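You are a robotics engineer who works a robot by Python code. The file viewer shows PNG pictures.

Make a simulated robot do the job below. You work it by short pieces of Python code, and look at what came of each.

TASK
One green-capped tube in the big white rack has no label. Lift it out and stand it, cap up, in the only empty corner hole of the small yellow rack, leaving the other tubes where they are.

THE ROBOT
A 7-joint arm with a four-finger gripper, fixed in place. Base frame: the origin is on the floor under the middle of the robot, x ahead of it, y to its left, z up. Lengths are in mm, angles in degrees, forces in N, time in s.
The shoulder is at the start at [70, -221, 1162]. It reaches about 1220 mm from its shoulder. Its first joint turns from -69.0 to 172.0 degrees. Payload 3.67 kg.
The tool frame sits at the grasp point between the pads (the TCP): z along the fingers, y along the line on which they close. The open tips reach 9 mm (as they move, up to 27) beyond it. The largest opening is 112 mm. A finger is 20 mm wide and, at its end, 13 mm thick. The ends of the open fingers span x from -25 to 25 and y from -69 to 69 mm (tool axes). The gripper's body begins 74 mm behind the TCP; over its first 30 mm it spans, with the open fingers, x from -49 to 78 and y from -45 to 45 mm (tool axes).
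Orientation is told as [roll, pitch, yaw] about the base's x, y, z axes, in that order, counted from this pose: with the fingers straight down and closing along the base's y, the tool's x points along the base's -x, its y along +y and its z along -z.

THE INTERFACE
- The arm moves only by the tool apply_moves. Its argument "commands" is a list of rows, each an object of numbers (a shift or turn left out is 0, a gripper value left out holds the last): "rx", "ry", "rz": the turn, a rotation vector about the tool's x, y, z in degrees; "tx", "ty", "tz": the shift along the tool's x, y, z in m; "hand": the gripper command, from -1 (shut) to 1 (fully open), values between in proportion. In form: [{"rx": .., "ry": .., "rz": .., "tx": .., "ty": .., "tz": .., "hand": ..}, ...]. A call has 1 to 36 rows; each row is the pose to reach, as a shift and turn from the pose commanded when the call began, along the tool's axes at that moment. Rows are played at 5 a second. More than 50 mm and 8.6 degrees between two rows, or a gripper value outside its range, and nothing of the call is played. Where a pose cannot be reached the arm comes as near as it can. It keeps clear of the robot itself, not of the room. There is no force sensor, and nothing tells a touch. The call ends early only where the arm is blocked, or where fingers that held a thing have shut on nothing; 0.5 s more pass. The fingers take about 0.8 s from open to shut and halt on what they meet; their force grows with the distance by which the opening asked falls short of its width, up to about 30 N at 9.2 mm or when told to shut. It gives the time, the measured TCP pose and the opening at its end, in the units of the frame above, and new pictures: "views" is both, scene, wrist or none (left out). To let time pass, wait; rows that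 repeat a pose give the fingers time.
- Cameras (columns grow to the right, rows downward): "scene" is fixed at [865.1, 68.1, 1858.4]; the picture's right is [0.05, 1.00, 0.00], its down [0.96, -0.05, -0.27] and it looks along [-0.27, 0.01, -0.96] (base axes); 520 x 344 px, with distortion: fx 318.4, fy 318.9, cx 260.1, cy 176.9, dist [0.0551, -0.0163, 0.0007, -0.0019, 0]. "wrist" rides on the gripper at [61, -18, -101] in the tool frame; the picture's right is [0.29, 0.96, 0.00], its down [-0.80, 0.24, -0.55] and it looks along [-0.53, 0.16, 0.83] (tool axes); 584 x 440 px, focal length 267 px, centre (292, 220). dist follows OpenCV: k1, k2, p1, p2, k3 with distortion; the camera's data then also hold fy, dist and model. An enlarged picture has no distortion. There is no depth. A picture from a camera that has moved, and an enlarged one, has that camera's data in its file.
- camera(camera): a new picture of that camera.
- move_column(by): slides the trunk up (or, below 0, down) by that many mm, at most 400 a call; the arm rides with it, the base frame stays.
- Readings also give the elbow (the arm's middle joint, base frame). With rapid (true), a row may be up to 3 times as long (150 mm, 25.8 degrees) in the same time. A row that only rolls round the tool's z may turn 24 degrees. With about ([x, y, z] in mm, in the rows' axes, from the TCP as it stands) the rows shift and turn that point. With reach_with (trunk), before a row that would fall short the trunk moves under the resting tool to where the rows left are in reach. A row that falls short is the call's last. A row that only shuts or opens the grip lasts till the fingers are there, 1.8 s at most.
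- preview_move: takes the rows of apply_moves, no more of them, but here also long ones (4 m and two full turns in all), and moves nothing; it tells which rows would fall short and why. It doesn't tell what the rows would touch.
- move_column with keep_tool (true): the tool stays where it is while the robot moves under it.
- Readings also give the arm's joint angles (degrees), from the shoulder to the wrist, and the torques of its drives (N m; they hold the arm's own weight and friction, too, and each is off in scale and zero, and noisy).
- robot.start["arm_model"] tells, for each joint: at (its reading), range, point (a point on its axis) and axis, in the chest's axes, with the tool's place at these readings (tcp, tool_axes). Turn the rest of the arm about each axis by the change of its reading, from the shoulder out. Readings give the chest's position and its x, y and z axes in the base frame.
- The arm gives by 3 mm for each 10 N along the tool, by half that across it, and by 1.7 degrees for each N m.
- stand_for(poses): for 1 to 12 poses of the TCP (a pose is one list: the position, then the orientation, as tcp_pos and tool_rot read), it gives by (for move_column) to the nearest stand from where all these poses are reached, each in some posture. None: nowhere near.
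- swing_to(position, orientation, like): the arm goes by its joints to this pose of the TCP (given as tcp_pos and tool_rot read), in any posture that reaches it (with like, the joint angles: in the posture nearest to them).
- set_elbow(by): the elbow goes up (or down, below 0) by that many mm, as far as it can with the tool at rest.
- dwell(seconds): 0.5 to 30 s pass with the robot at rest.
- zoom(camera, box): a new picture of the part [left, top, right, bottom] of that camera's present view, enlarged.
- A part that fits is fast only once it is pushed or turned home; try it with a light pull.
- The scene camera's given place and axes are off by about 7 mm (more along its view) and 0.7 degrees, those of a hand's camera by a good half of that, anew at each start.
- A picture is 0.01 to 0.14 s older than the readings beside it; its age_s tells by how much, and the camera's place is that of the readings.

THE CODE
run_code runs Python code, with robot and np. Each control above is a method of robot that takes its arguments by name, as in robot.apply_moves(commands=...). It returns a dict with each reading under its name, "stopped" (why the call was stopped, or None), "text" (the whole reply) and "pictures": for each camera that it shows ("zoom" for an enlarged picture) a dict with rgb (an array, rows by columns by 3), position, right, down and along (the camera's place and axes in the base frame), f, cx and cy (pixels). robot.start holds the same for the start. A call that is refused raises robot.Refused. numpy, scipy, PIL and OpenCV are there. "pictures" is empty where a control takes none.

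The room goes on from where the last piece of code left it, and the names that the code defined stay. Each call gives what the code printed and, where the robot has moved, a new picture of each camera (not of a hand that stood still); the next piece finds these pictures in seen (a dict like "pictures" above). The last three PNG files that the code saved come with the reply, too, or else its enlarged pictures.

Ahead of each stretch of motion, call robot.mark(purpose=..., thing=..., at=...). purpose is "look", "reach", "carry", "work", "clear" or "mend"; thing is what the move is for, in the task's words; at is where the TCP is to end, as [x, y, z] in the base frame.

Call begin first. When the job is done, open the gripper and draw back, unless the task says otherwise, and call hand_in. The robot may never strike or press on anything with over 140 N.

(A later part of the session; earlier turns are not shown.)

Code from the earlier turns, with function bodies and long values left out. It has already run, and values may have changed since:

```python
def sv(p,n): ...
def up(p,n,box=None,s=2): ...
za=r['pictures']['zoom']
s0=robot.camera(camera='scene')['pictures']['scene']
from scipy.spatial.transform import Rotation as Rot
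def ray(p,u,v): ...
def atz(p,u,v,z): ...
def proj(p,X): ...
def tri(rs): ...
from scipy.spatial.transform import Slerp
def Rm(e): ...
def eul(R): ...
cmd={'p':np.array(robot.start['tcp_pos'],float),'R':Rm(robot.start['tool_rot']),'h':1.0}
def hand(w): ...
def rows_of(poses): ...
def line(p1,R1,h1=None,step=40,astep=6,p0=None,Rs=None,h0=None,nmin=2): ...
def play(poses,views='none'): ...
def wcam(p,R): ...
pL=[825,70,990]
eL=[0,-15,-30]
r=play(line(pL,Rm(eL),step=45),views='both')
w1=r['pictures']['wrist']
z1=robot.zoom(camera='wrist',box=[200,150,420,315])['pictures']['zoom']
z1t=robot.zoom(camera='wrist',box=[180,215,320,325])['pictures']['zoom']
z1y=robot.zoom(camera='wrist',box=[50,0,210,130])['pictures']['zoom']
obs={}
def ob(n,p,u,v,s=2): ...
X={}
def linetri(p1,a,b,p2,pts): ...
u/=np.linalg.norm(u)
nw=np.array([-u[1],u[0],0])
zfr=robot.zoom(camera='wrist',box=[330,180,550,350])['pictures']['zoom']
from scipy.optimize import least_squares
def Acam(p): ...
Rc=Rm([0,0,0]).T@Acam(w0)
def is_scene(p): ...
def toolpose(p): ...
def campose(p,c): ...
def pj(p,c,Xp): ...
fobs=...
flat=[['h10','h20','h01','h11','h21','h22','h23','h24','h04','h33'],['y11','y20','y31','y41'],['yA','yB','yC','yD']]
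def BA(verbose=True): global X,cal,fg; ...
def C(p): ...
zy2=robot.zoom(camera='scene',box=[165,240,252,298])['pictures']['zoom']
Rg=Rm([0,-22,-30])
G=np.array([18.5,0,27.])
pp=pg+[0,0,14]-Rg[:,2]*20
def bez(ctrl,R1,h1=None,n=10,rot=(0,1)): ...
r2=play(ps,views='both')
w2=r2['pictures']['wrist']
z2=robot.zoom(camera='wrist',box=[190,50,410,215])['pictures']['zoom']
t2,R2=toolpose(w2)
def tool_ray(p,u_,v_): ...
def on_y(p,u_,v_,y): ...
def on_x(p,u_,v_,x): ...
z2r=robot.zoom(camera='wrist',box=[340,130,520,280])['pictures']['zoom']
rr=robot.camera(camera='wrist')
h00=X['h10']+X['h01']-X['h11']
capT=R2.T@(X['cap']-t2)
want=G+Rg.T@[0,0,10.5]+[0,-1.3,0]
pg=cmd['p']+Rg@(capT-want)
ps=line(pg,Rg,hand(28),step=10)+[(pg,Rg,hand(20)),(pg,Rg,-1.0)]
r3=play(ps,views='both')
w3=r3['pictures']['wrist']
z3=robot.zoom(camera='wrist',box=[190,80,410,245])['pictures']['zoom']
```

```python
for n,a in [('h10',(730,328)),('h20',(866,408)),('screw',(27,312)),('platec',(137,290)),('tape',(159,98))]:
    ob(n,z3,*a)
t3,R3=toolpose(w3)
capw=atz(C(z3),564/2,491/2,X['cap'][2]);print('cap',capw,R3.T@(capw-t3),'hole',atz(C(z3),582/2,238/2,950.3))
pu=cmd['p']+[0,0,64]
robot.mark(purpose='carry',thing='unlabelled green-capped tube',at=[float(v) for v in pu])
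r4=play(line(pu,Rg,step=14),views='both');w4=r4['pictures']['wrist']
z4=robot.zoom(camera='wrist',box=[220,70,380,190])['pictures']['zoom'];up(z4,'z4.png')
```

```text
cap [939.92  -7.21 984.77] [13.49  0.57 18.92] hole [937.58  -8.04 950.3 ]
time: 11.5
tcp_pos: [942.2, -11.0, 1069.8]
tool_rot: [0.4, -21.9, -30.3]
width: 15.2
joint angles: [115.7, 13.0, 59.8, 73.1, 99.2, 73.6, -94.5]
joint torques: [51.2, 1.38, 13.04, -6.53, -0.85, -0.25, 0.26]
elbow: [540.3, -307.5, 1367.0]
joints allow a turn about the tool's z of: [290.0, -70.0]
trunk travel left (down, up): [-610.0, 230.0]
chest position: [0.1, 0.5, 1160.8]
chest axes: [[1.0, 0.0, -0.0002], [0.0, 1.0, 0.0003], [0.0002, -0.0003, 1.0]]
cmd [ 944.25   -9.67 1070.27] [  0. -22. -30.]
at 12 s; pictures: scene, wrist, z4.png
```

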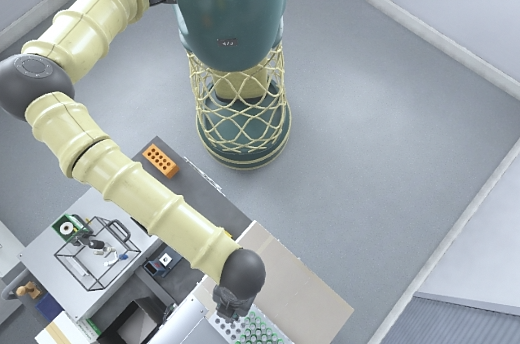

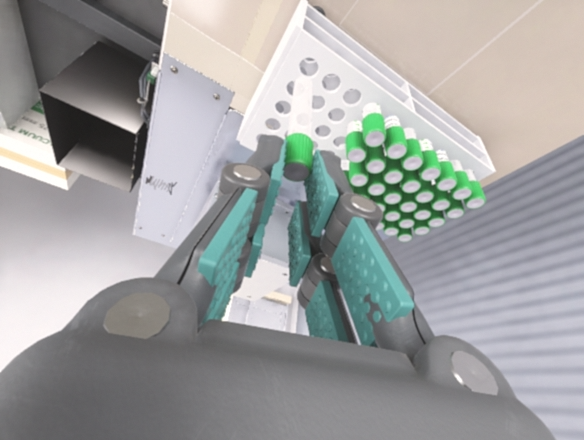

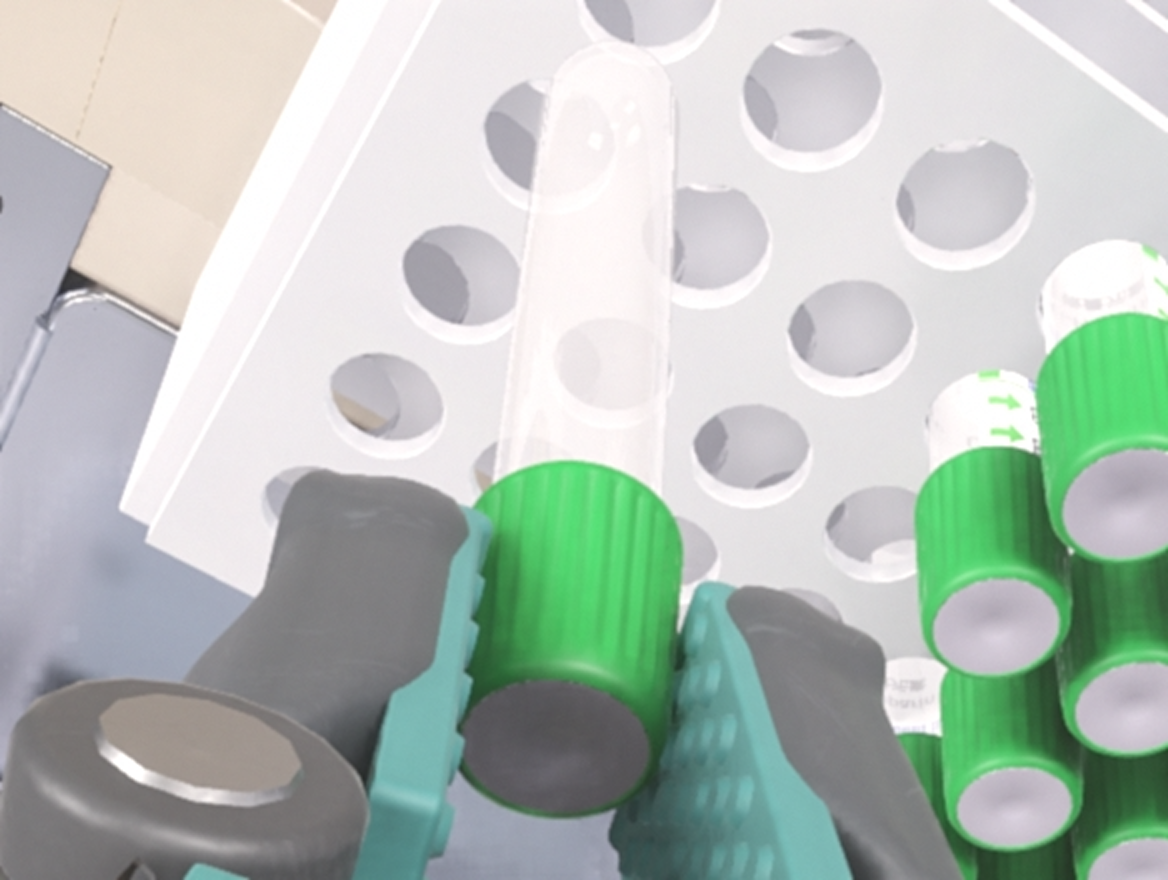

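```python
o,d=tool_ray(z4,556/2,746/2)
for zc in (17.5,18.3,19):
    ct=o+d*(zc-o[2])/d[2]
    ob_,db=tool_ray(z4,612/2,104/2);b=(ob_-ct)@db;s=-b+np.sqrt(b*b-np.sum((ob_-ct)**2)+74**2);bt=ob_+s*db
    a=(ct-bt)/74;print(ct,bt,Rg@a,'dia',s*124/2/z4['f']*(db@Rc[:,2]))
ct=o+d*(18.3-o[2])/d[2];b=(ob_-ct)@db;bt=ob_+(-b+np.sqrt(b*b-np.sum((ob_-ct)**2)+74**2))*db
def upright(yaw):
    R=Rm([0,-22,yaw]);a=R@(ct-bt);a/=np.linalg.norm(a);return Rot.from_rotvec(np.cross(a,[0,0,1])).as_matrix()@R
Rp=upright(-129);print(eul(Rp))
H=X['y41'].copy()
def carry(Bend,R1,ctrl,n,rot):
    B0=cmd['p']+cmd['R']@bt;P=np.array([B0]+ctrl+[Bend],float);sl=Slerp([0,1],Rot.from_matrix([cmd['R'],R1]));out=[]
    for i in range(1,n+1):
        s=i/n;q=min(1,s/rot);q=3*q*q-2*q**3;s=3*s*s-2*s**3;Q=P.copy()
        while len(Q)>1:Q=Q[:-1]*(1-s)+Q[1:]*s
        R=sl(min(q,1)).as_matrix();out.append((Q[0]-R@bt,R,None))
    return out
ps=carry([H[0],H[1],873],Rp,[[870,-65,990],[H[0]-4,H[1]-4,995],[H[0],H[1],955]],24,0.8)
for p,R,_ in ps:
    B=p+R@bt;K=p+R@[78,0,-74];print(B,round((B-H)@nw),'body',K,round((K-H)@nw),round((K-H)@u),eul(R))
print(robot.preview_move(commands=rows_of(ps+[(ps[-1][0]-[0,0,92],Rp,None)]))['text'])
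```

```text
[14.17  0.31 17.5 ] [43.96 -2.72 85.17] [0.05 0.02 1.  ] dia 10.612122188666602
[13.84  0.42 18.3 ] [43.89 -2.67 85.85] [0.05 0.02 1.  ] dia 10.651093219285007
[13.55  0.52 19.  ] [43.83 -2.63 86.45] [0.05 0.02 1.  ] dia 10.685130149985984
[   2.62  -23.96 -130.02]
[934.2   -8.87 974.55] 148 body [ 856.89   40.28 1109.94] 127 -76 [  0.   -22.03 -30.78]
[930.4  -12.19 975.45] 143 body [ 854.89   40.02 1110.71] 126 -77 [  0.   -22.11 -33.  ]
[924.4  -17.38 976.81] 135 body [ 851.96   39.48 1111.88] 123 -79 [  0.02 -22.23 -36.5 ]
[916.55 -24.14 978.49] 124 body [ 848.58   38.55 1113.3 ] 120 -80 [  0.05 -22.39 -41.12]
[907.23 -32.1  980.3 ] 112 body [ 845.24   37.11 1114.8 ] 117 -82 [  0.1  -22.58 -46.68]
[896.87 -40.88 982.01] 99 body [ 842.42   35.02 1116.17] 113 -82 [  0.19 -22.79 -53.03]
[885.93 -50.05 983.34] 84 body [ 840.53   32.16 1117.15] 110 -81 [  0.31 -23.01 -59.99]
[874.89 -59.22 984.02] 70 body [ 839.88   28.46 1117.48] 107 -79 [  0.47 -23.23 -67.41]
[864.21 -68.   983.76] 56 body [ 840.61   23.89 1116.88] 104 -75 [  0.67 -23.43 -75.12]
[854.3  -76.07 982.27] 44 body [ 842.73   18.5  1115.1 ] 102 -70 [  0.9  -23.61 -82.93]
[845.5  -83.17 979.35] 32 body [ 846.1    12.45 1111.94] 100 -63 [  1.16 -23.75 -90.69]
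[838.02 -89.14 974.83] 23 body [ 850.46    5.94 1107.23] 99 -56 [  1.42 -23.87 -98.22]
[831.99 -93.9  968.64] 15 body [ 855.46   -0.75 1100.91] 97 -48 [   1.68  -23.94 -105.35]
[827.39 -97.48 960.83] 9 body [ 860.73   -7.27 1093.02] 97 -39 [   1.93  -23.98 -111.89]
[ 824.11 -100.    951.55] 5 body [ 865.86  -13.3  1083.7 ] 96 -31 [   2.15  -24.   -117.7 ]
[ 821.95 -101.62  941.06] 3 body [ 870.48  -18.52 1073.2 ] 96 -24 [   2.34  -23.99 -122.58]
[ 820.67 -102.55  929.74] 1 body [ 874.24  -22.63 1061.9 ] 95 -19 [   2.48  -23.98 -126.37]
[ 820.01 -103.01  918.07] 0 body [ 876.83  -25.38 1050.25] 95 -15 [   2.58  -23.97 -128.89]
[ 819.75 -103.17  906.6 ] 0 body [ 877.93  -26.58 1038.78] 95 -13 [   2.62  -23.96 -129.99]
[ 819.68 -103.19  895.91] 0 body [ 877.91  -26.63 1028.09] 95 -13 [   2.62  -23.96 -130.02]
[ 819.69 -103.17  886.63] 0 body [ 877.92  -26.61 1018.81] 95 -13 [   2.62  -23.96 -130.02]
[ 819.71 -103.14  879.36] 0 body [ 877.94  -26.59 1011.54] 95 -13 [   2.62  -23.96 -130.02]
[ 819.71 -103.14  874.65] 0 body [ 877.94  -26.58 1006.84] 95 -13 [   2.62  -23.96 -130.02]
[ 819.72 -103.14  873.  ] 0 body [ 877.94  -26.58 1005.18] 95 -13 [   2.62  -23.96 -130.02]
every row is in reach
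at 12 s; pictures: scene, wrist
```

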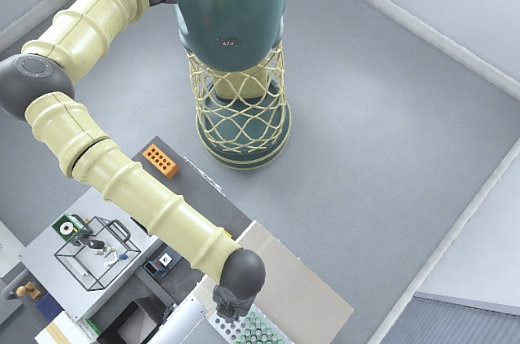

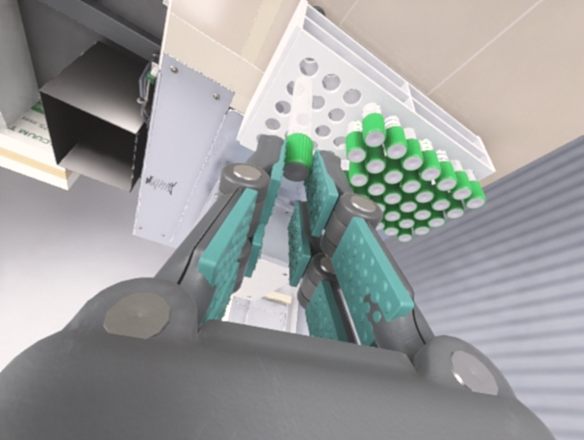

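```python
robot.mark(purpose='carry',thing='unlabelled tube to the empty corner hole of the small yellow rack',at=[float(v) for v in ps[-1][0]])
r5=play(ps,views='both');w5=r5['pictures']['wrist']
print(proj(C(w5),H))
up(w5,'w5.png')
z5=robot.zoom(camera='wrist',box=[190,15,390,165])['pictures']['zoom'];up(z5,'z5.png')
zs5=robot.zoom(camera='scene',box=[170,220,257,278])['pictures']['zoom'];up(zs5,'zs5.png',s=3)
```

```text
time: 16.8
tcp_pos: [815.5, -107.2, 970.3]
tool_rot: [2.7, -23.9, -129.8]
width: 15.2
joint angles: [116.2, 14.7, 46.8, 79.2, 121.2, 87.4, -3.5]
joint torques: [50.98, 0.3, 10.94, -7.21, -0.29, 0.45, 0.18]
elbow: [536.8, -324.0, 1362.9]
joints allow a turn about the tool's z of: [200.0, -170.0]
trunk travel left (down, up): [-610.0, 230.0]
chest position: [0.1, 0.5, 1161.0]
chest axes: [[1.0, 0.0, -0.0002], [0.0, 1.0, 0.0003], [0.0002, -0.0003, 1.0]]
cmd [ 815.39 -106.33  969.31] [   2.62  -23.96 -130.02]
[306.63  38.57]
at 17 s; pictures: scene, wrist, w5.png, z5.png, zs5.png
```

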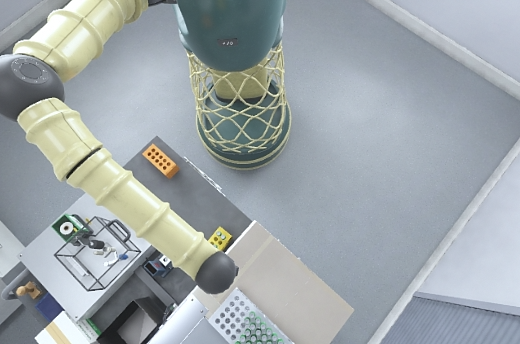

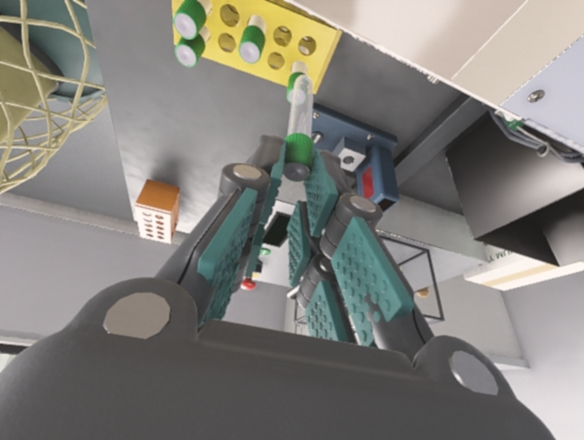

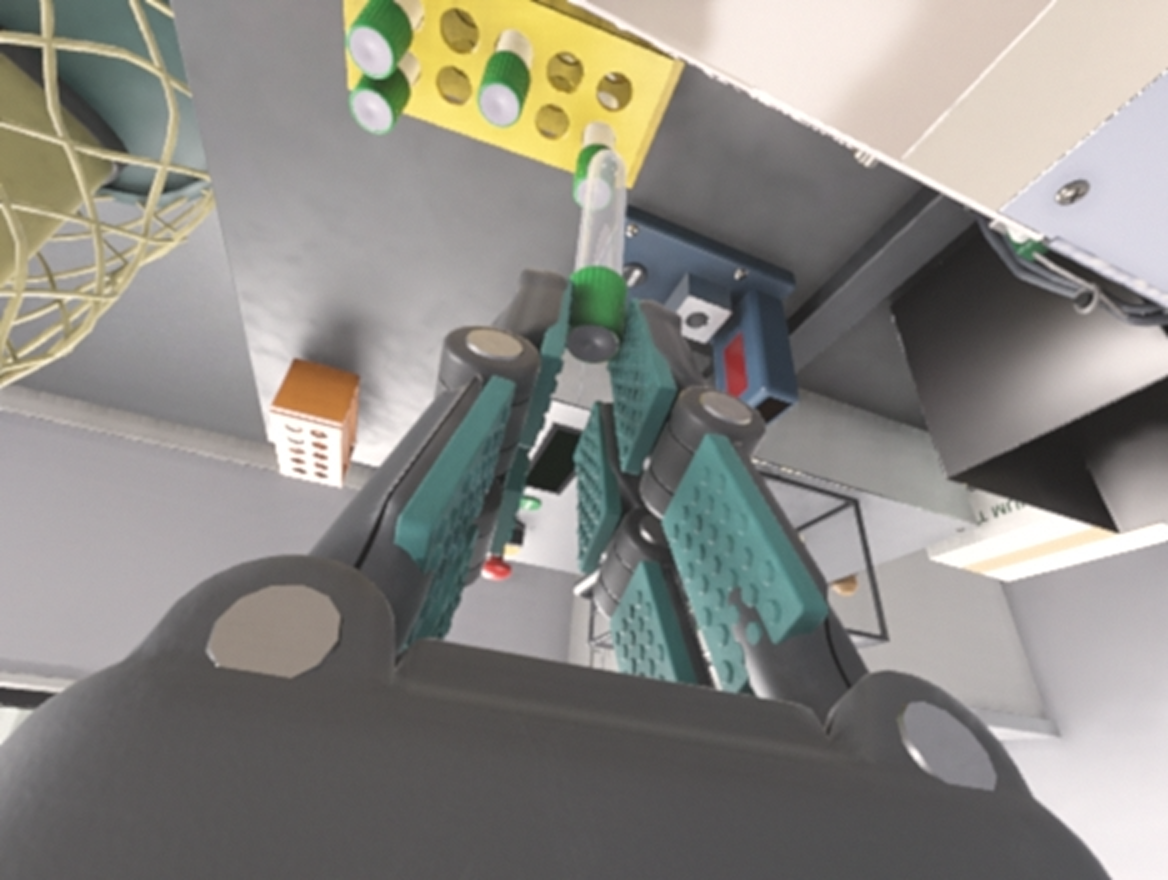

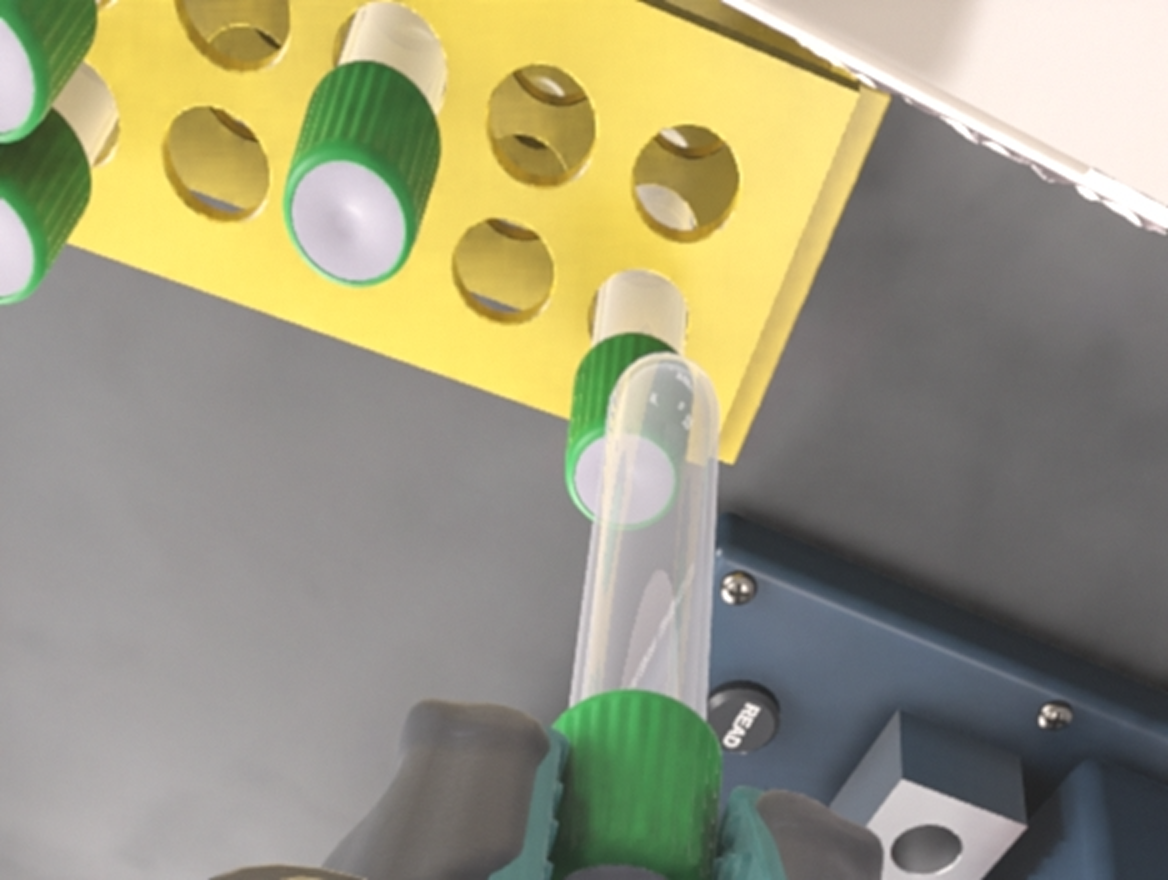

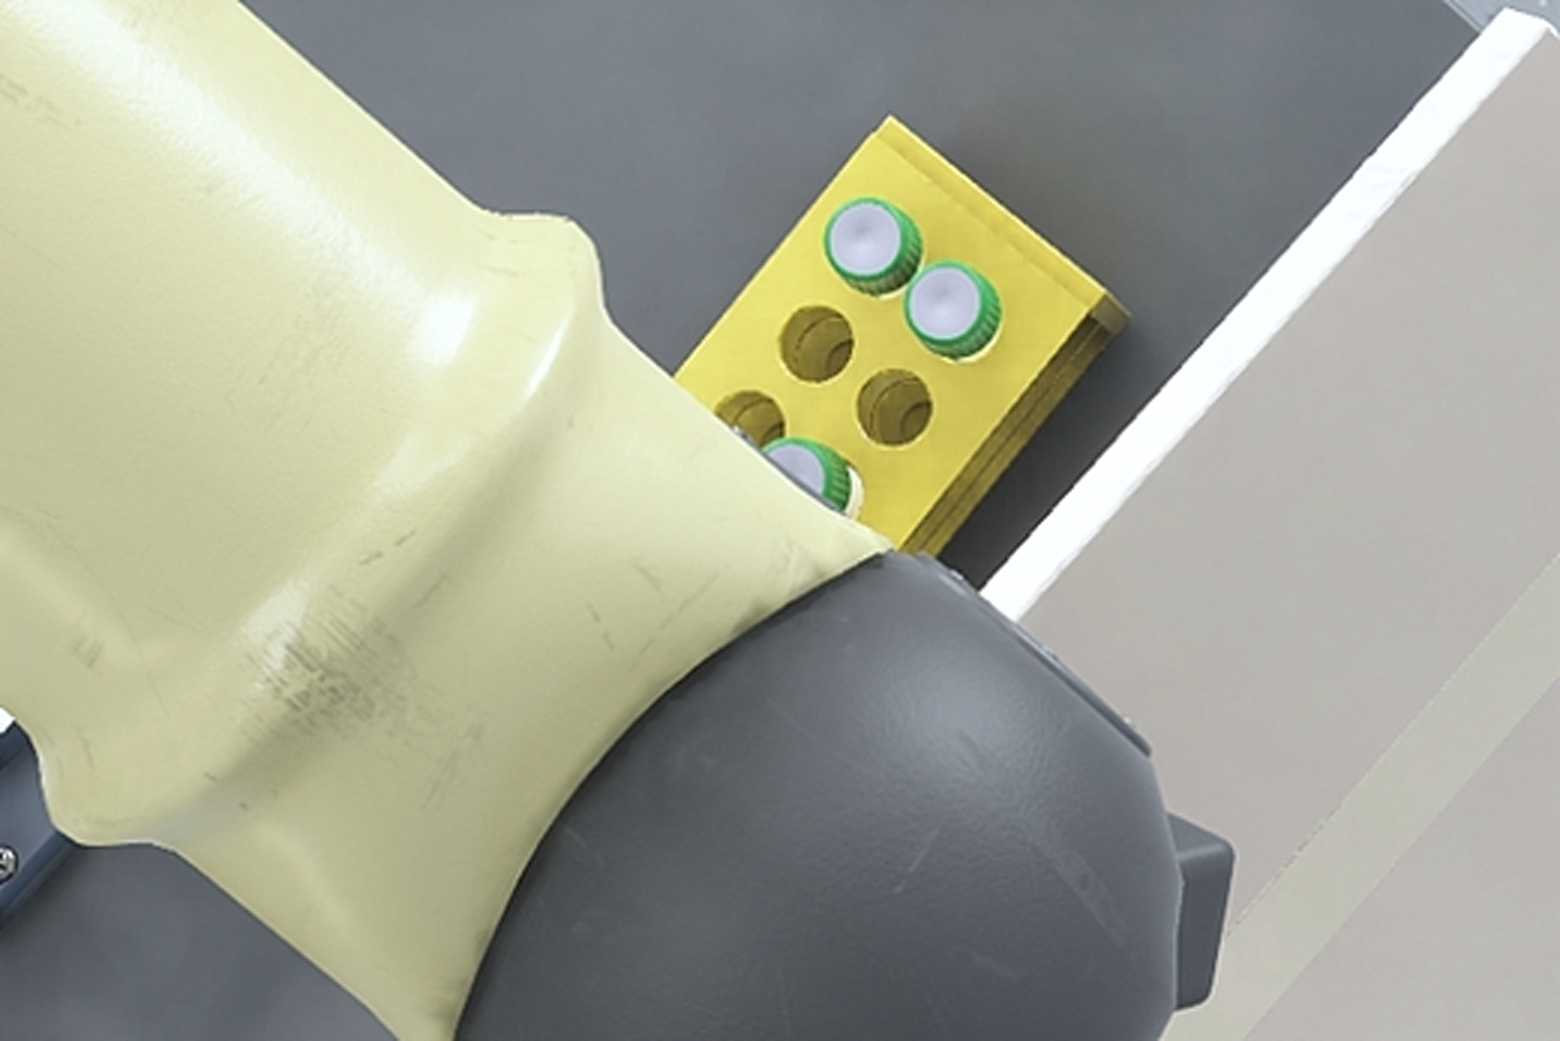

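```python
z5a=robot.zoom(camera='wrist',box=[160,0,290,98])['pictures']['zoom'];up(z5a,'z5a.png')
z5b=robot.zoom(camera='wrist',box=[410,30,570,150])['pictures']['zoom'];up(z5b,'z5b.png')
z5c=robot.zoom(camera='wrist',box=[250,25,350,100])['pictures']['zoom'];up(z5c,'z5c.png')
print(toolpose(w5)[0],eul(toolpose(w5)[1]))
```

```text
[ 815.35 -109.19  970.52] [   2.45  -23.96 -129.9 ]
at 17 s; pictures: z5a.png, z5b.png, z5c.png
```

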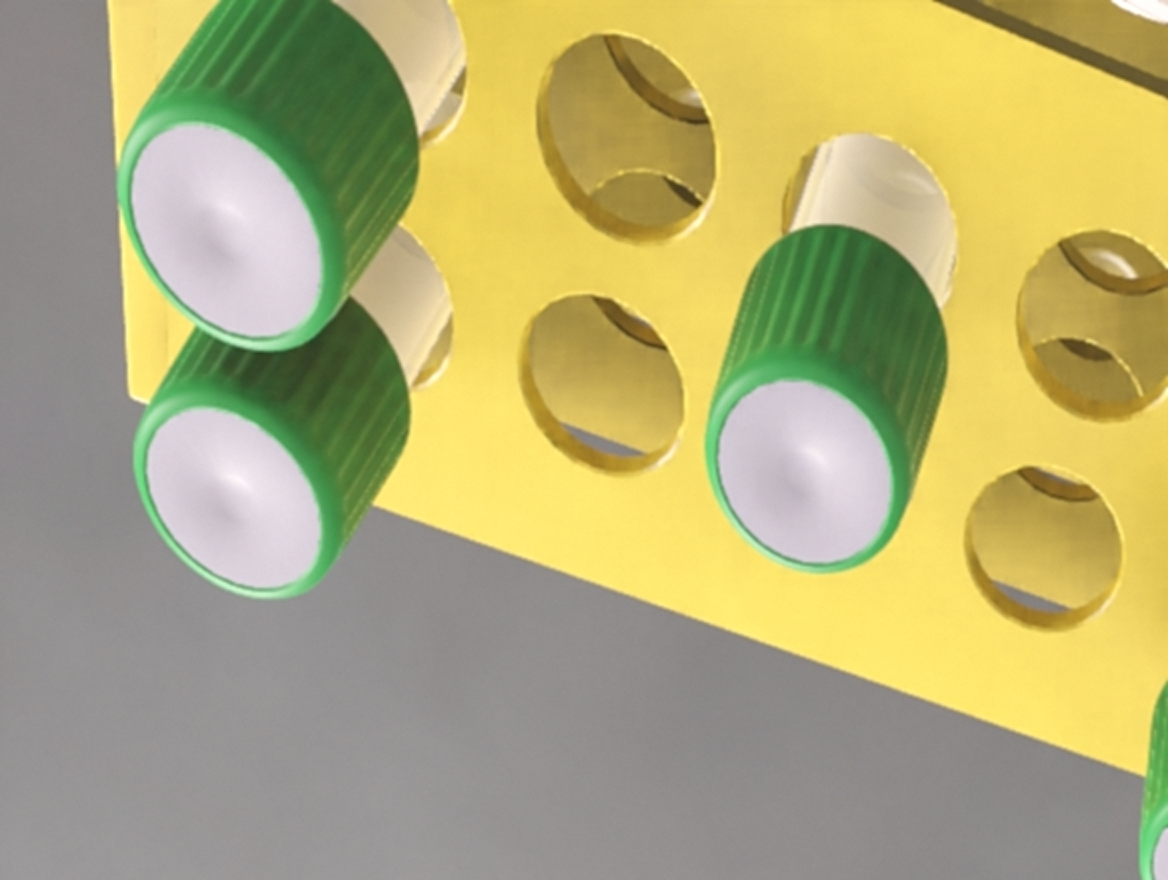

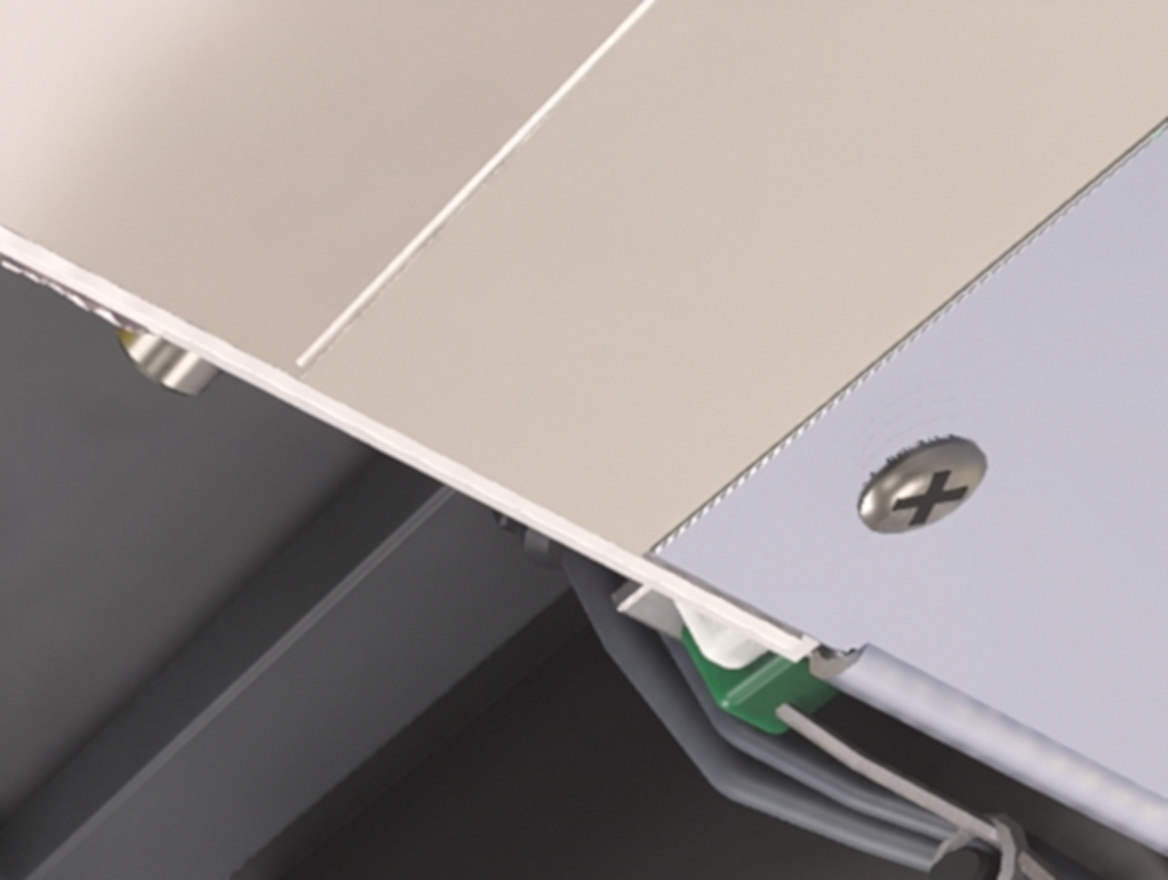

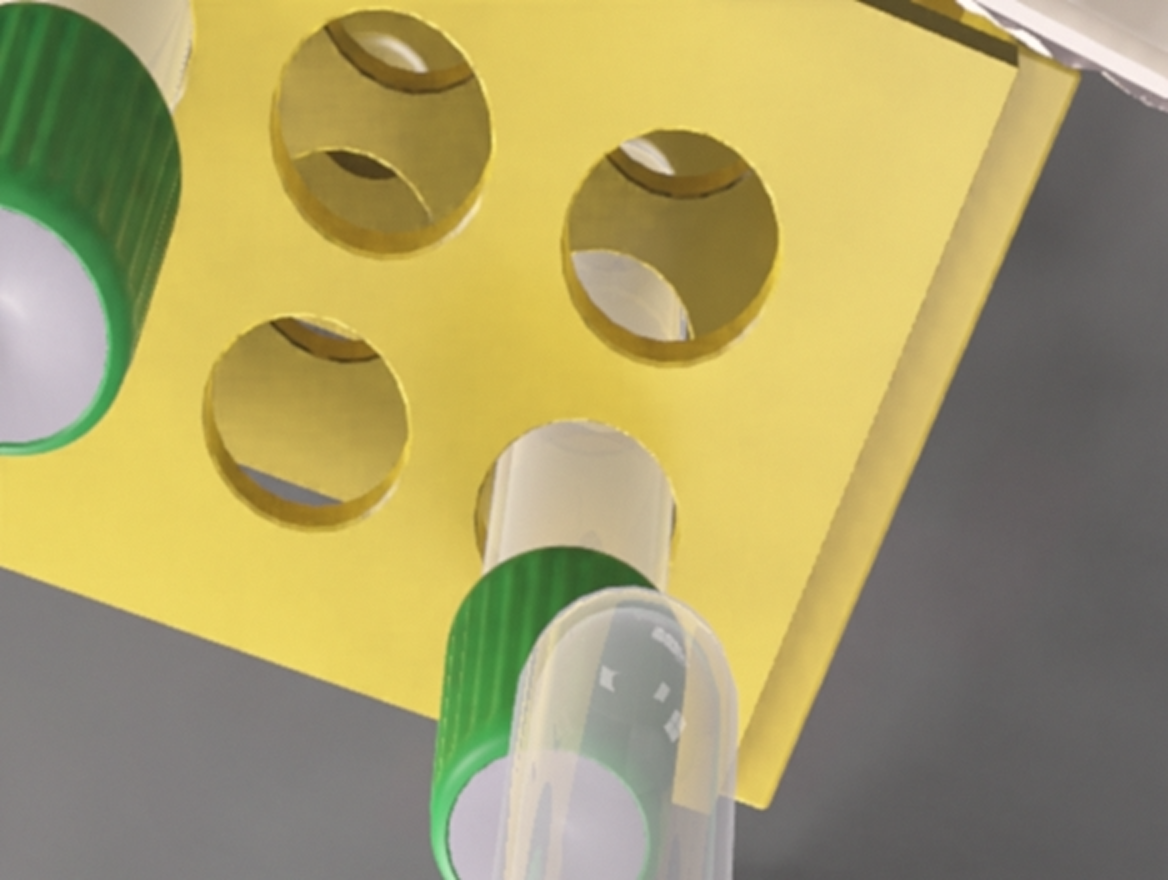

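```python
for n in ('y11','y31','y41'): obs[n]=[o for o in obs[n] if is_scene(o[0])]
for n,a in [('yB',(228,230)),('yA',(234,497)),('yC',(806,471)),('y11',(627,138)),('y20',(603,384))]: ob(n,z5a,*a)
for n,a in [('y41',(671,247)),('y31',(383,133)),('y30',(307,422))]: ob(n,z5c,*a)
ob('yD',z5,624,479);ob('y30',zy2,765,159,s=3)
ob('rs1',z5,738,588);ob('rs1',zy2,357,218,s=3);ob('rs1',z1y,190,594)
ob('rs2',z5,1055,716);ob('rs2',zy2,86,508,s=3)
ob('screw2',z5b,930,497);ob('screw2',w2,327,198);ob('screw2',za,311,490)
ob('te',z5b,300,365);ob('te',zy2,641,796,s=3)
for n,a in [('h10',(812,99)),('h20',(965,203)),('h21',(852,338)),('h22',(752,455)),('platec',(112,166))]: ob(n,z4,*a)
flat[1].append('y30')
views=[(w1,r,np.array(pL,float),Rm(eL)),(w2,r2,pp,Rg),(w3,r3,pg,Rg),(w4,r4,pu,Rg),(w5,r5,cmd['p'].copy(),cmd['R'])]
pcn=np.array([61,-18,-101.])
def vprior(v):
    w,rd,pc_,Rc_=v;R=Acam(w)@Rc.T;t=w['position']-R@pcn
    return (t+np.array(rd['tcp_pos'])+pc_)/3,Rot.from_matrix([R,Rm(rd['tool_rot']),Rc_]).mean([1,1,.5]).as_matrix()
def vidx(p): return int(np.argmin([np.linalg.norm(p['position']-v[0]['position']) for v in views]))
def BA2(show=()):
    global cal,X,fg,VP
    pri=[vprior(v) for v in views];nv=len(views)
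    names=[n for n in obs if len(obs[n])>=2]
    X0=np.array([tri([ray(*o) for o in obs[n]])[0] for n in names])
    O=[(i,-1 if is_scene(p) else vidx(p),(a-p['cx'])/p['f'],(b-p['cy'])/p['f'],0.35 if p['f']>700 else 0.7) for i,n in enumerate(names) for p,a,b in obs[n]]
    oi=np.array([o[0] for o in O]);ov=np.array([o[1] for o in O]);oxy=np.array([o[2:4] for o in O]);osd=np.array([o[4] for o in O]);As=Acam(s0)
    def poses(v):
        dv=v[17:17+6*nv].reshape(-1,6)
        return [(t+d[:3],Rot.from_rotvec(d[3:],degrees=True).as_matrix()@R) for (t,R),d in zip(pri,dv)]
    def res(v,det=False):
        c=v[:12];g=v[12:17];P=v[17+6*nv:].reshape(-1,3);T=poses(v);M=Rot.from_rotvec(c[9:12],degrees=True).as_matrix()@Rc
        oc=np.array([t+R@(pcn+c[6:9]) for t,R in T]+[s0['position']+c[:3]]);Ac=np.array([R@M for t,R in T]+[Rot.from_rotvec(c[3:6],degrees=True).as_matrix()@As])
        d=np.einsum('ni,nij->nj',P[oi]-oc[ov],Ac[ov]);e=d[:,:2]-oxy*d[:,2:];out=list((e/osd[:,None]).ravel());ef=[]
        for p,sx,inner,sy,base,a,b in fobs:
            k=-1 if is_scene(p) else 0;d=(T[0][0]+T[0][1]@np.array([sx*g[inner],sy*g[2],g[3+base]])-oc[k])@Ac[k]
            q=d[:2]-d[2]*np.array([a/2-p['cx'],b/2-p['cy']])/p['f'];out+=list(q/0.6);ef.append(np.linalg.norm(q))
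        for F in flat:
            z=np.array([P[names.index(n)][2] for n in F if n in names]);out+=list((z-z.mean())/0.2)
        out+=list(c/np.array([5,5,9,.5,.5,.5,2.5,2.5,2.5,.3,.3,.3]))+list((g-[25,5,55.9,9,-28])/np.array([.7,.7,.5,.7,10]))
        out+=list((v[17:17+6*nv].reshape(-1,6)/[.7,.7,.7,.15,.15,.15]).ravel())
        return (np.linalg.norm(e,axis=1),np.array(ef)) if det else np.array(out)
    s=least_squares(res,np.r_[np.zeros(12),[25,5,55.9,9,-28],np.zeros(6*nv),X0.ravel()])
    cal=s.x[:12];fg=s.x[12:17];X=dict(zip(names,s.x[17+6*nv:].reshape(-1,3)));VP=poses(s.x);e,ef=res(s.x,True)
    print('cost',2*s.cost,len(s.fun)-len(s.x),'cal',cal,'\nfingers',fg,ef,'\n',s.x[17:17+6*nv].reshape(-1,6))
    for i,n in enumerate(names):
        if not show or n in show: print(n,X[n],e[oi==i])
def tray(p,a,b):
    d=Rot.from_rotvec(cal[9:12],degrees=True).as_matrix()@Rc@np.array([(a-p['cx'])/p['f'],(b-p['cy'])/p['f'],1]);return pcn+cal[6:9],d/np.linalg.norm(d)
def wray(p,a,b):
    t,R=VP[vidx(p)];o,d=tray(p,a,b);return t+R@o,R@d
def watz(p,a,b,z):
    o,d=wray(p,a,b);return o+d*(z-o[2])/d[2]
BA2()
```

```text
cost 1353.3102446900175 133 cal [ -2.28 -14.4   -7.64   0.28  -0.02  -0.23   1.26   0.94   0.67  -0.12
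  -0.29  -0.11] 
fingers [ 24.42   4.86  55.55   8.04 -36.38] [0.1  0.53 0.05 0.75 0.51 0.58 0.25 0.73 1.19 0.27 0.88 0.08 0.93 1.04
 0.61] 
 [[ 1.34 -1.88  0.08 -0.17 -0.12  0.09]
 [-0.95 -0.37 -0.2   0.09  0.01 -0.11]
 [-0.47  0.48  0.45  0.01  0.06 -0.07]
 [-0.53  0.37  0.1   0.01  0.08 -0.07]
 [ 0.65  1.69 -0.38 -0.13  0.14  0.19]]
cap [934.4   -8.18 987.23] [0.28 0.08 0.22]
h10 [947.93   6.27 953.77] [0.09 0.25 0.02 0.14 0.23]
h20 [961.14  19.4  953.75] [0.08 0.18 0.13 0.24 0.08]
h01 [947.23 -19.59 953.8 ] [0.07 0.07]
h11 [960.67  -6.26 953.78] [0.1  0.11]
h21 [973.83   6.84 953.79] [0.14 0.05 0.13 0.03]
h22 [986.48  -5.77 953.8 ] [0.17 0.15 0.18 0.06]
h23 [999.17 -18.46 953.82] [0.26 0.22 0.23]
h24 [1011.72  -31.06  953.83] [0.22 0.39 0.17]
h04 [985.31 -57.41 953.85] [0.08 0.16]
h33 [1012.47   -5.28  953.83] [0.25 0.26]
corner [909.74  -9.32 951.21] [0.33 0.28 0.31]
screw [ 964.72 -106.64  904.87] [0.01 0.06 0.12 0.18]
platec [964.45 -87.25 904.29] [0.18 0.35 0.03 0.11 0.3 ]
yA [753.28 -63.93 863.21] [1.5  0.29 1.38]
yB [764.67 -50.79 863.19] [1.75 0.48 1.53]
yC [792.42 -76.98 863.3 ] [1.44 0.38 1.21]
yD [ 808.56 -114.41  863.32] [0.78 0.27 0.65]
y11 [781.06 -61.97 840.4 ] [1.92 1.98]
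y20 [778.14 -79.82 840.94] [7.62 1.04 7.9 ]
y31 [808.08 -85.4  840.46] [1.02 1.05]
y41 [821.5  -96.99 840.47] [0.73 0.7 ]
tape [936.67 -69.71 903.69] [0.32 0.35 0.32 0.36]
y30 [796.72 -98.23 840.39] [1.48 1.42]
rs1 [ 798.7  -178.28  796.9 ] [0.97 0.53 0.49]
rs2 [ 845.65 -224.77  797.73] [0. 0.]
screw2 [ 933.26 -134.18  903.41] [0.43 1.2  1.12]
te [ 894.85 -110.22  902.52] [0.83 1.02]
at 17 s; pictures: none, as the robot has not moved
```

```python
obs['y20']=obs['y20'][:2];ob('y10',z5a,603,384);ob('y10',zs5,816,344,s=3)
BA2()
t5,R5=VP[4];print(t5,eul(R5))
```

```text
cost 35.39083095420109 132 cal [ 0.39 -1.68  8.93 -0.48  0.17 -0.07  1.74  1.29 -0.27  0.01 -0.08  0.01] 
fingers [ 24.79   4.9   56.21   8.71 -36.33] [0.06 0.44 0.18 0.6  0.34 0.46 0.15 0.57 0.91 0.47 0.92 0.11 1.1  0.34
 0.22] 
 [[ 0.03 -0.26 -0.26  0.01 -0.04 -0.02]
 [-0.48 -0.58 -0.2  -0.02 -0.02  0.  ]
 [-0.22  0.23  0.11  0.    0.02 -0.  ]
 [ 0.13  0.08  0.65 -0.07 -0.01 -0.05]
 [ 0.54  0.57 -0.36  0.01  0.07  0.06]]
cap [935.9   -8.62 984.73] [0.07 0.05 0.12]
h10 [949.76   5.99 950.24] [0.09 0.26 0.04 0.03 0.23]
h20 [963.25  19.43 950.24] [0.07 0.1  0.14 0.08 0.1 ]
h01 [949.07 -20.53 950.23] [0.06 0.06]
h11 [962.75  -6.88 950.22] [0.08 0.08]
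h21 [976.18   6.53 950.24] [0.1  0.05 0.16 0.05]
h22 [989.12  -6.38 950.22] [0.08 0.11 0.16 0.07]
h23 [1002.1   -19.37  950.2 ] [0.13 0.06 0.2 ]
h24 [1014.95  -32.29  950.18] [0.05 0.13 0.14]
h04 [988.03 -59.28 950.18] [0.11 0.15]
h33 [1015.62   -5.87  950.21] [0.04 0.04]
corner [910.67  -9.97 947.82] [0.2  0.13 0.25]
screw [ 967.34 -110.57  899.  ] [0.1  0.12 0.1  0.1 ]
platec [966.95 -90.49 898.53] [0.04 0.22 0.12 0.16 0.37]
yA [749.92 -66.49 855.78] [0.09 0.08 0.11]
yB [761.74 -52.83 855.77] [0.16 0.09 0.05]
yC [790.38 -80.18 855.78] [0.3  0.15 0.15]
yD [ 806.99 -119.08  855.76] [0.16 0.13 0.03]
y11 [775.79 -66.74 820.23] [0.07 0.06]
y20 [778.31 -93.25 820.24] [0.13 0.11]
y31 [804.56 -92.1  820.22] [0.12 0.11]
y41 [ 818.88 -104.55  820.23] [0.05 0.05]
tape [938.45 -72.48 898.03] [0.07 0.07 0.26 0.24]
y30 [ 792.44 -105.79  820.22] [0.08 0.08]
rs1 [ 796.39 -186.83  784.15] [0.02 0.1  0.07]
rs2 [ 845.05 -235.52  784.22] [0.09 0.09]
screw2 [ 935.46 -137.87  900.07] [0.15 0.62 0.3 ]
te [ 896.23 -113.96  898.22] [0.23 0.28]
y10 [763.74 -80.59 820.15] [0.04 0.04]
[ 815.56 -106.73  969.09] [   2.52  -23.97 -129.8 ]
at 17 s; pictures: none, as the robot has not moved
```

```python
t3,R3=VP[2];capw=watz(z3,564/2,491/2,X['cap'][2]);ct3=R3.T@(capw-t3)
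h00=X['h10']+X['h01']-X['h11'];print('cap at grasp',capw,ct3,'hole',h00,watz(z3,582/2,238/2,950.24))
o,d=tray(z4,556/2,746/2);ct=o+d*(ct3[2]-o[2])/d[2]
def ball(p,a,b,L=74.):
    o,d=tray(p,a,b);k=(o-ct)@d;return o+d*(-k+np.sqrt(k*k-np.sum((o-ct)**2)+L*L))
print('ball in rack',tri([wray(z1t,567/2,213/2),(h00,np.array([0,0,1.]))]))
print(ct,ball(z4,612/2,104/2),ball(z5c,626/2,708/2),ball(z5,664/2,413/2))
bt=ball(z5c,626/2,708/2);print('ball at grasp',t3+R3@bt)
print('now cap',t5+R5@ct,'ball',t5+R5@bt)
H=X['y41'].copy()
a=R5@(ct-bt);a/=np.linalg.norm(a);dR=Rot.from_rotvec(np.cross(a,[0,0,1]));print(dR.as_rotvec(degrees=True))
Rf=dR.as_matrix()@R5;tf=np.array([H[0],H[1],855.8])-Rf@ct
for x in (25,5,-5,-25):
    for y in (-7.6,7.6):
        q=tf+Rf@[x,y,27];print(x,y,'above caps',round(q[2]-855.8,1),'dist to D',round(np.linalg.norm((q-X['yD'])[:2]),1))
for q in ([25,-28,27],[5,-28,27],[-5,-28,27]):
    q=tf+Rf@q;print('to C',round(q[2]-855.8,1),round(np.linalg.norm((q-X['yC'])[:2]),1))
for q in ([28,30,-25],[28,-30,-25],[78,45,-74],[78,-45,-74],[78,45,-104]):
    q=tf+Rf@q;print('n',round((q-H)@nw,1),'u',round((q-H)@u,1),'z',round(q[2],1))
print('edge n',(watz(z5,880/2,90/2,898)-H)@nw,(X['te']-H)@nw,(X['corner']-H)@nw)
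```

```text
cap at grasp [938.21  -6.34 984.73] [14.    0.24 17.34] hole [936.07  -7.67 950.25] [935.99  -7.25 950.24]
ball in rack (array([936.11,  -7.6 , 910.32]), [np.float64(0.07764542410363333), np.float64(0.07764542410357558)])
[14.09  0.18 17.34] [44.13 -3.06 84.89] [43.26 -2.92 85.28] [43.32 -2.86 85.26]
ball at grasp [935.21  -8.02 910.77]
now cap [ 820.02 -102.84  947.54] ball [ 819.32 -103.52  873.55]
[ 0.52 -0.55  0.  ]
25 -7.6 above caps -13.5 dist to D 26.0
25 7.6 above caps -12.9 dist to D 26.3
5 -7.6 above caps -5.6 dist to D 9.9
5 7.6 above caps -5.0 dist to D 10.2
-5 -7.6 above caps -1.7 dist to D 8.0
-5 7.6 above caps -1.0 dist to D 8.0
-25 -7.6 above caps 6.2 dist to D 22.4
-25 7.6 above caps 6.9 dist to D 22.2
to C -14.3 11.1
to C -6.5 16.4
to C -2.5 24.4
n 32.5 u 24.9 z 890.4
n 25.8 u -34.7 z 887.9
n 98.9 u 31.4 z 916.3
n 88.8 u -57.9 z 912.6
n 110.5 u 29.0 z 943.9
edge n 45.10720869929752 48.28474899770122 131.7754372518733
at 17 s; pictures: none, as the robot has not moved
```

```python
tgt=np.array([H[0],H[1],826.5])-Rf@bt
pn=cmd['p']+(tgt-t5);Rn=dR.as_matrix()@cmd['R'];print(pn,eul(Rn))
robot.mark(purpose='carry',thing='unlabelled tube into the empty corner hole of the small yellow rack',at=[float(v) for v in pn-[0,0,42]])
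r6=play(line(pn,Rn,step=14),views='wrist');w6=r6['pictures']['wrist']
views.append((w6,r6,cmd['p'].copy(),cmd['R']))
z6=robot.zoom(camera='wrist',box=[160,20,380,185])['pictures']['zoom'];up(z6,'z6.png')
z6c=robot.zoom(camera='wrist',box=[250,55,350,130])['pictures']['zoom'];up(z6c,'z6c.png')
```

```text
[ 814.04 -108.24  922.18] [   2.71  -23.21 -130.06]
time: 18.2
tcp_pos: [813.1, -108.8, 922.3]
tool_rot: [2.8, -23.2, -129.9]
width: 15.2
joint angles: [113.5, 14.8, 45.9, 80.0, 119.4, 83.8, -2.3]
joint torques: [51.84, 0.2, 10.55, -6.04, -0.39, 0.52, 0.23]
elbow: [548.1, -327.4, 1341.7]
joints allow a turn about the tool's z of: [200.0, -170.0]
trunk travel left (down, up): [-610.0, 230.0]
chest position: [0.2, 0.3, 1161.0]
chest axes: [[1.0, 0.0, -0.0003], [0.0, 1.0, 0.0004], [0.0003, -0.0004, 1.0]]
cmd [ 814.04 -108.24  922.18] [   2.71  -23.21 -130.06]
at 18 s; pictures: scene, wrist, z6.png, z6c.png
```

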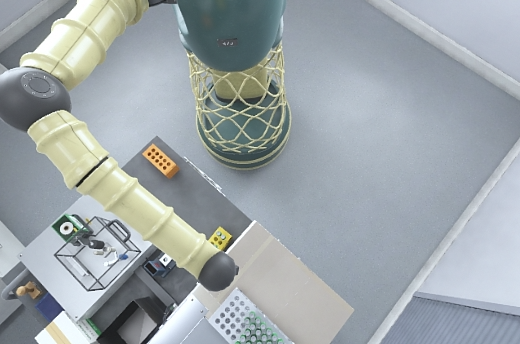

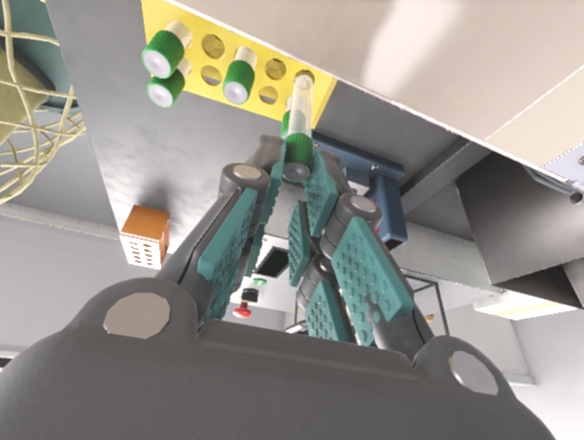

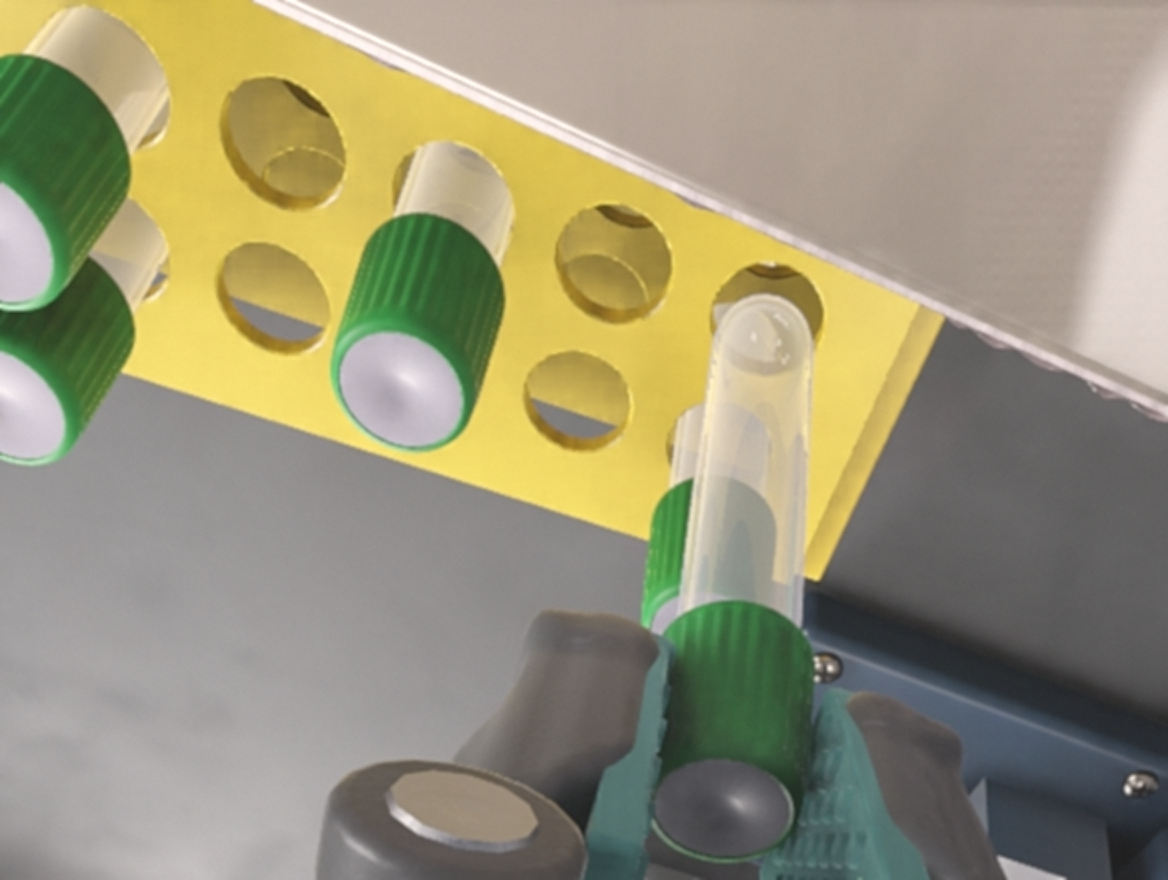

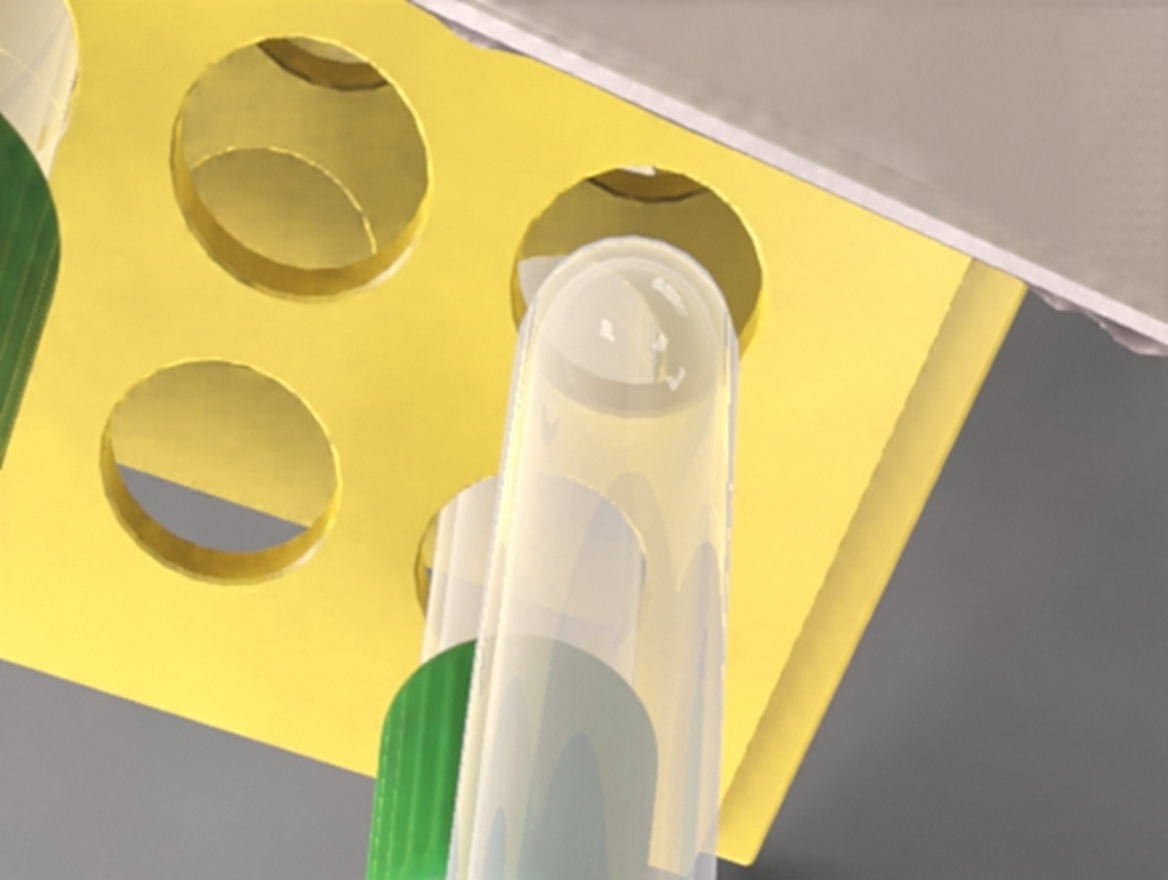

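```python
for n,a in [('y41',(639,292)),('y31',(301,168)),('y30',(221,471))]: ob(n,z6c,*a)
for n,a in [('yC',(402,389)),('y11',(283,143)),('y10',(274,298)),('rs1',(826,667)),('rs2',(1141,786))]: ob(n,z6,*a)
BA2(show=('y41','yC','yD','y31','cap','rs2'))
t6,R6=VP[5];H=X['y41'].copy()
t3,R3=VP[2];ct3=R3.T@(watz(z3,564/2,491/2,X['cap'][2])-t3)
o,d=tray(z6,723/2,807/2);ct=o+d*(ct3[2]-o[2])/d[2];bt=ball(z6c,627/2,357/2)
print(ct,bt,'cap',t6+R6@ct-H,'ball',t6+R6@bt-H)
```

```text
cost 36.90323854090637 148 cal [ 0.38 -2.    8.83 -0.46  0.17 -0.08  1.77  1.3  -0.3   0.02 -0.09  0.02] 
fingers [ 24.79   4.9   56.21   8.67 -36.37] [0.07 0.44 0.17 0.6  0.34 0.46 0.16 0.58 0.93 0.46 0.93 0.12 1.1  0.36
 0.23] 
 [[ 0.01 -0.3  -0.23  0.01 -0.04 -0.01]
 [-0.49 -0.58 -0.18 -0.01 -0.02 -0.  ]
 [-0.23  0.22  0.13 -0.    0.02 -0.01]
 [ 0.11  0.08  0.65 -0.07 -0.   -0.05]
 [ 0.45  0.66 -0.21  0.01  0.06  0.06]
 [ 0.15 -0.05 -0.21 -0.01  0.01 -0.01]]
cap [935.83  -8.61 984.86] [0.07 0.05 0.12]
yC [790.34 -80.09 856.08] [0.32 0.15 0.13 0.06]
yD [ 806.94 -118.94  856.05] [0.17 0.13 0.04]
y31 [804.5  -91.91 820.67] [0.16 0.09 0.09]
y41 [ 818.83 -104.44  820.69] [0.1  0.04 0.13]
rs2 [ 844.94 -235.18  784.94] [0.15 0.06 0.1 ]
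[14.27  0.13 17.22] [43.29 -2.88 85.22] cap [-0.6  -0.24 79.43] ball [-0.59 -0.48  5.43]
at 18 s; pictures: none, as the robot has not moved
```

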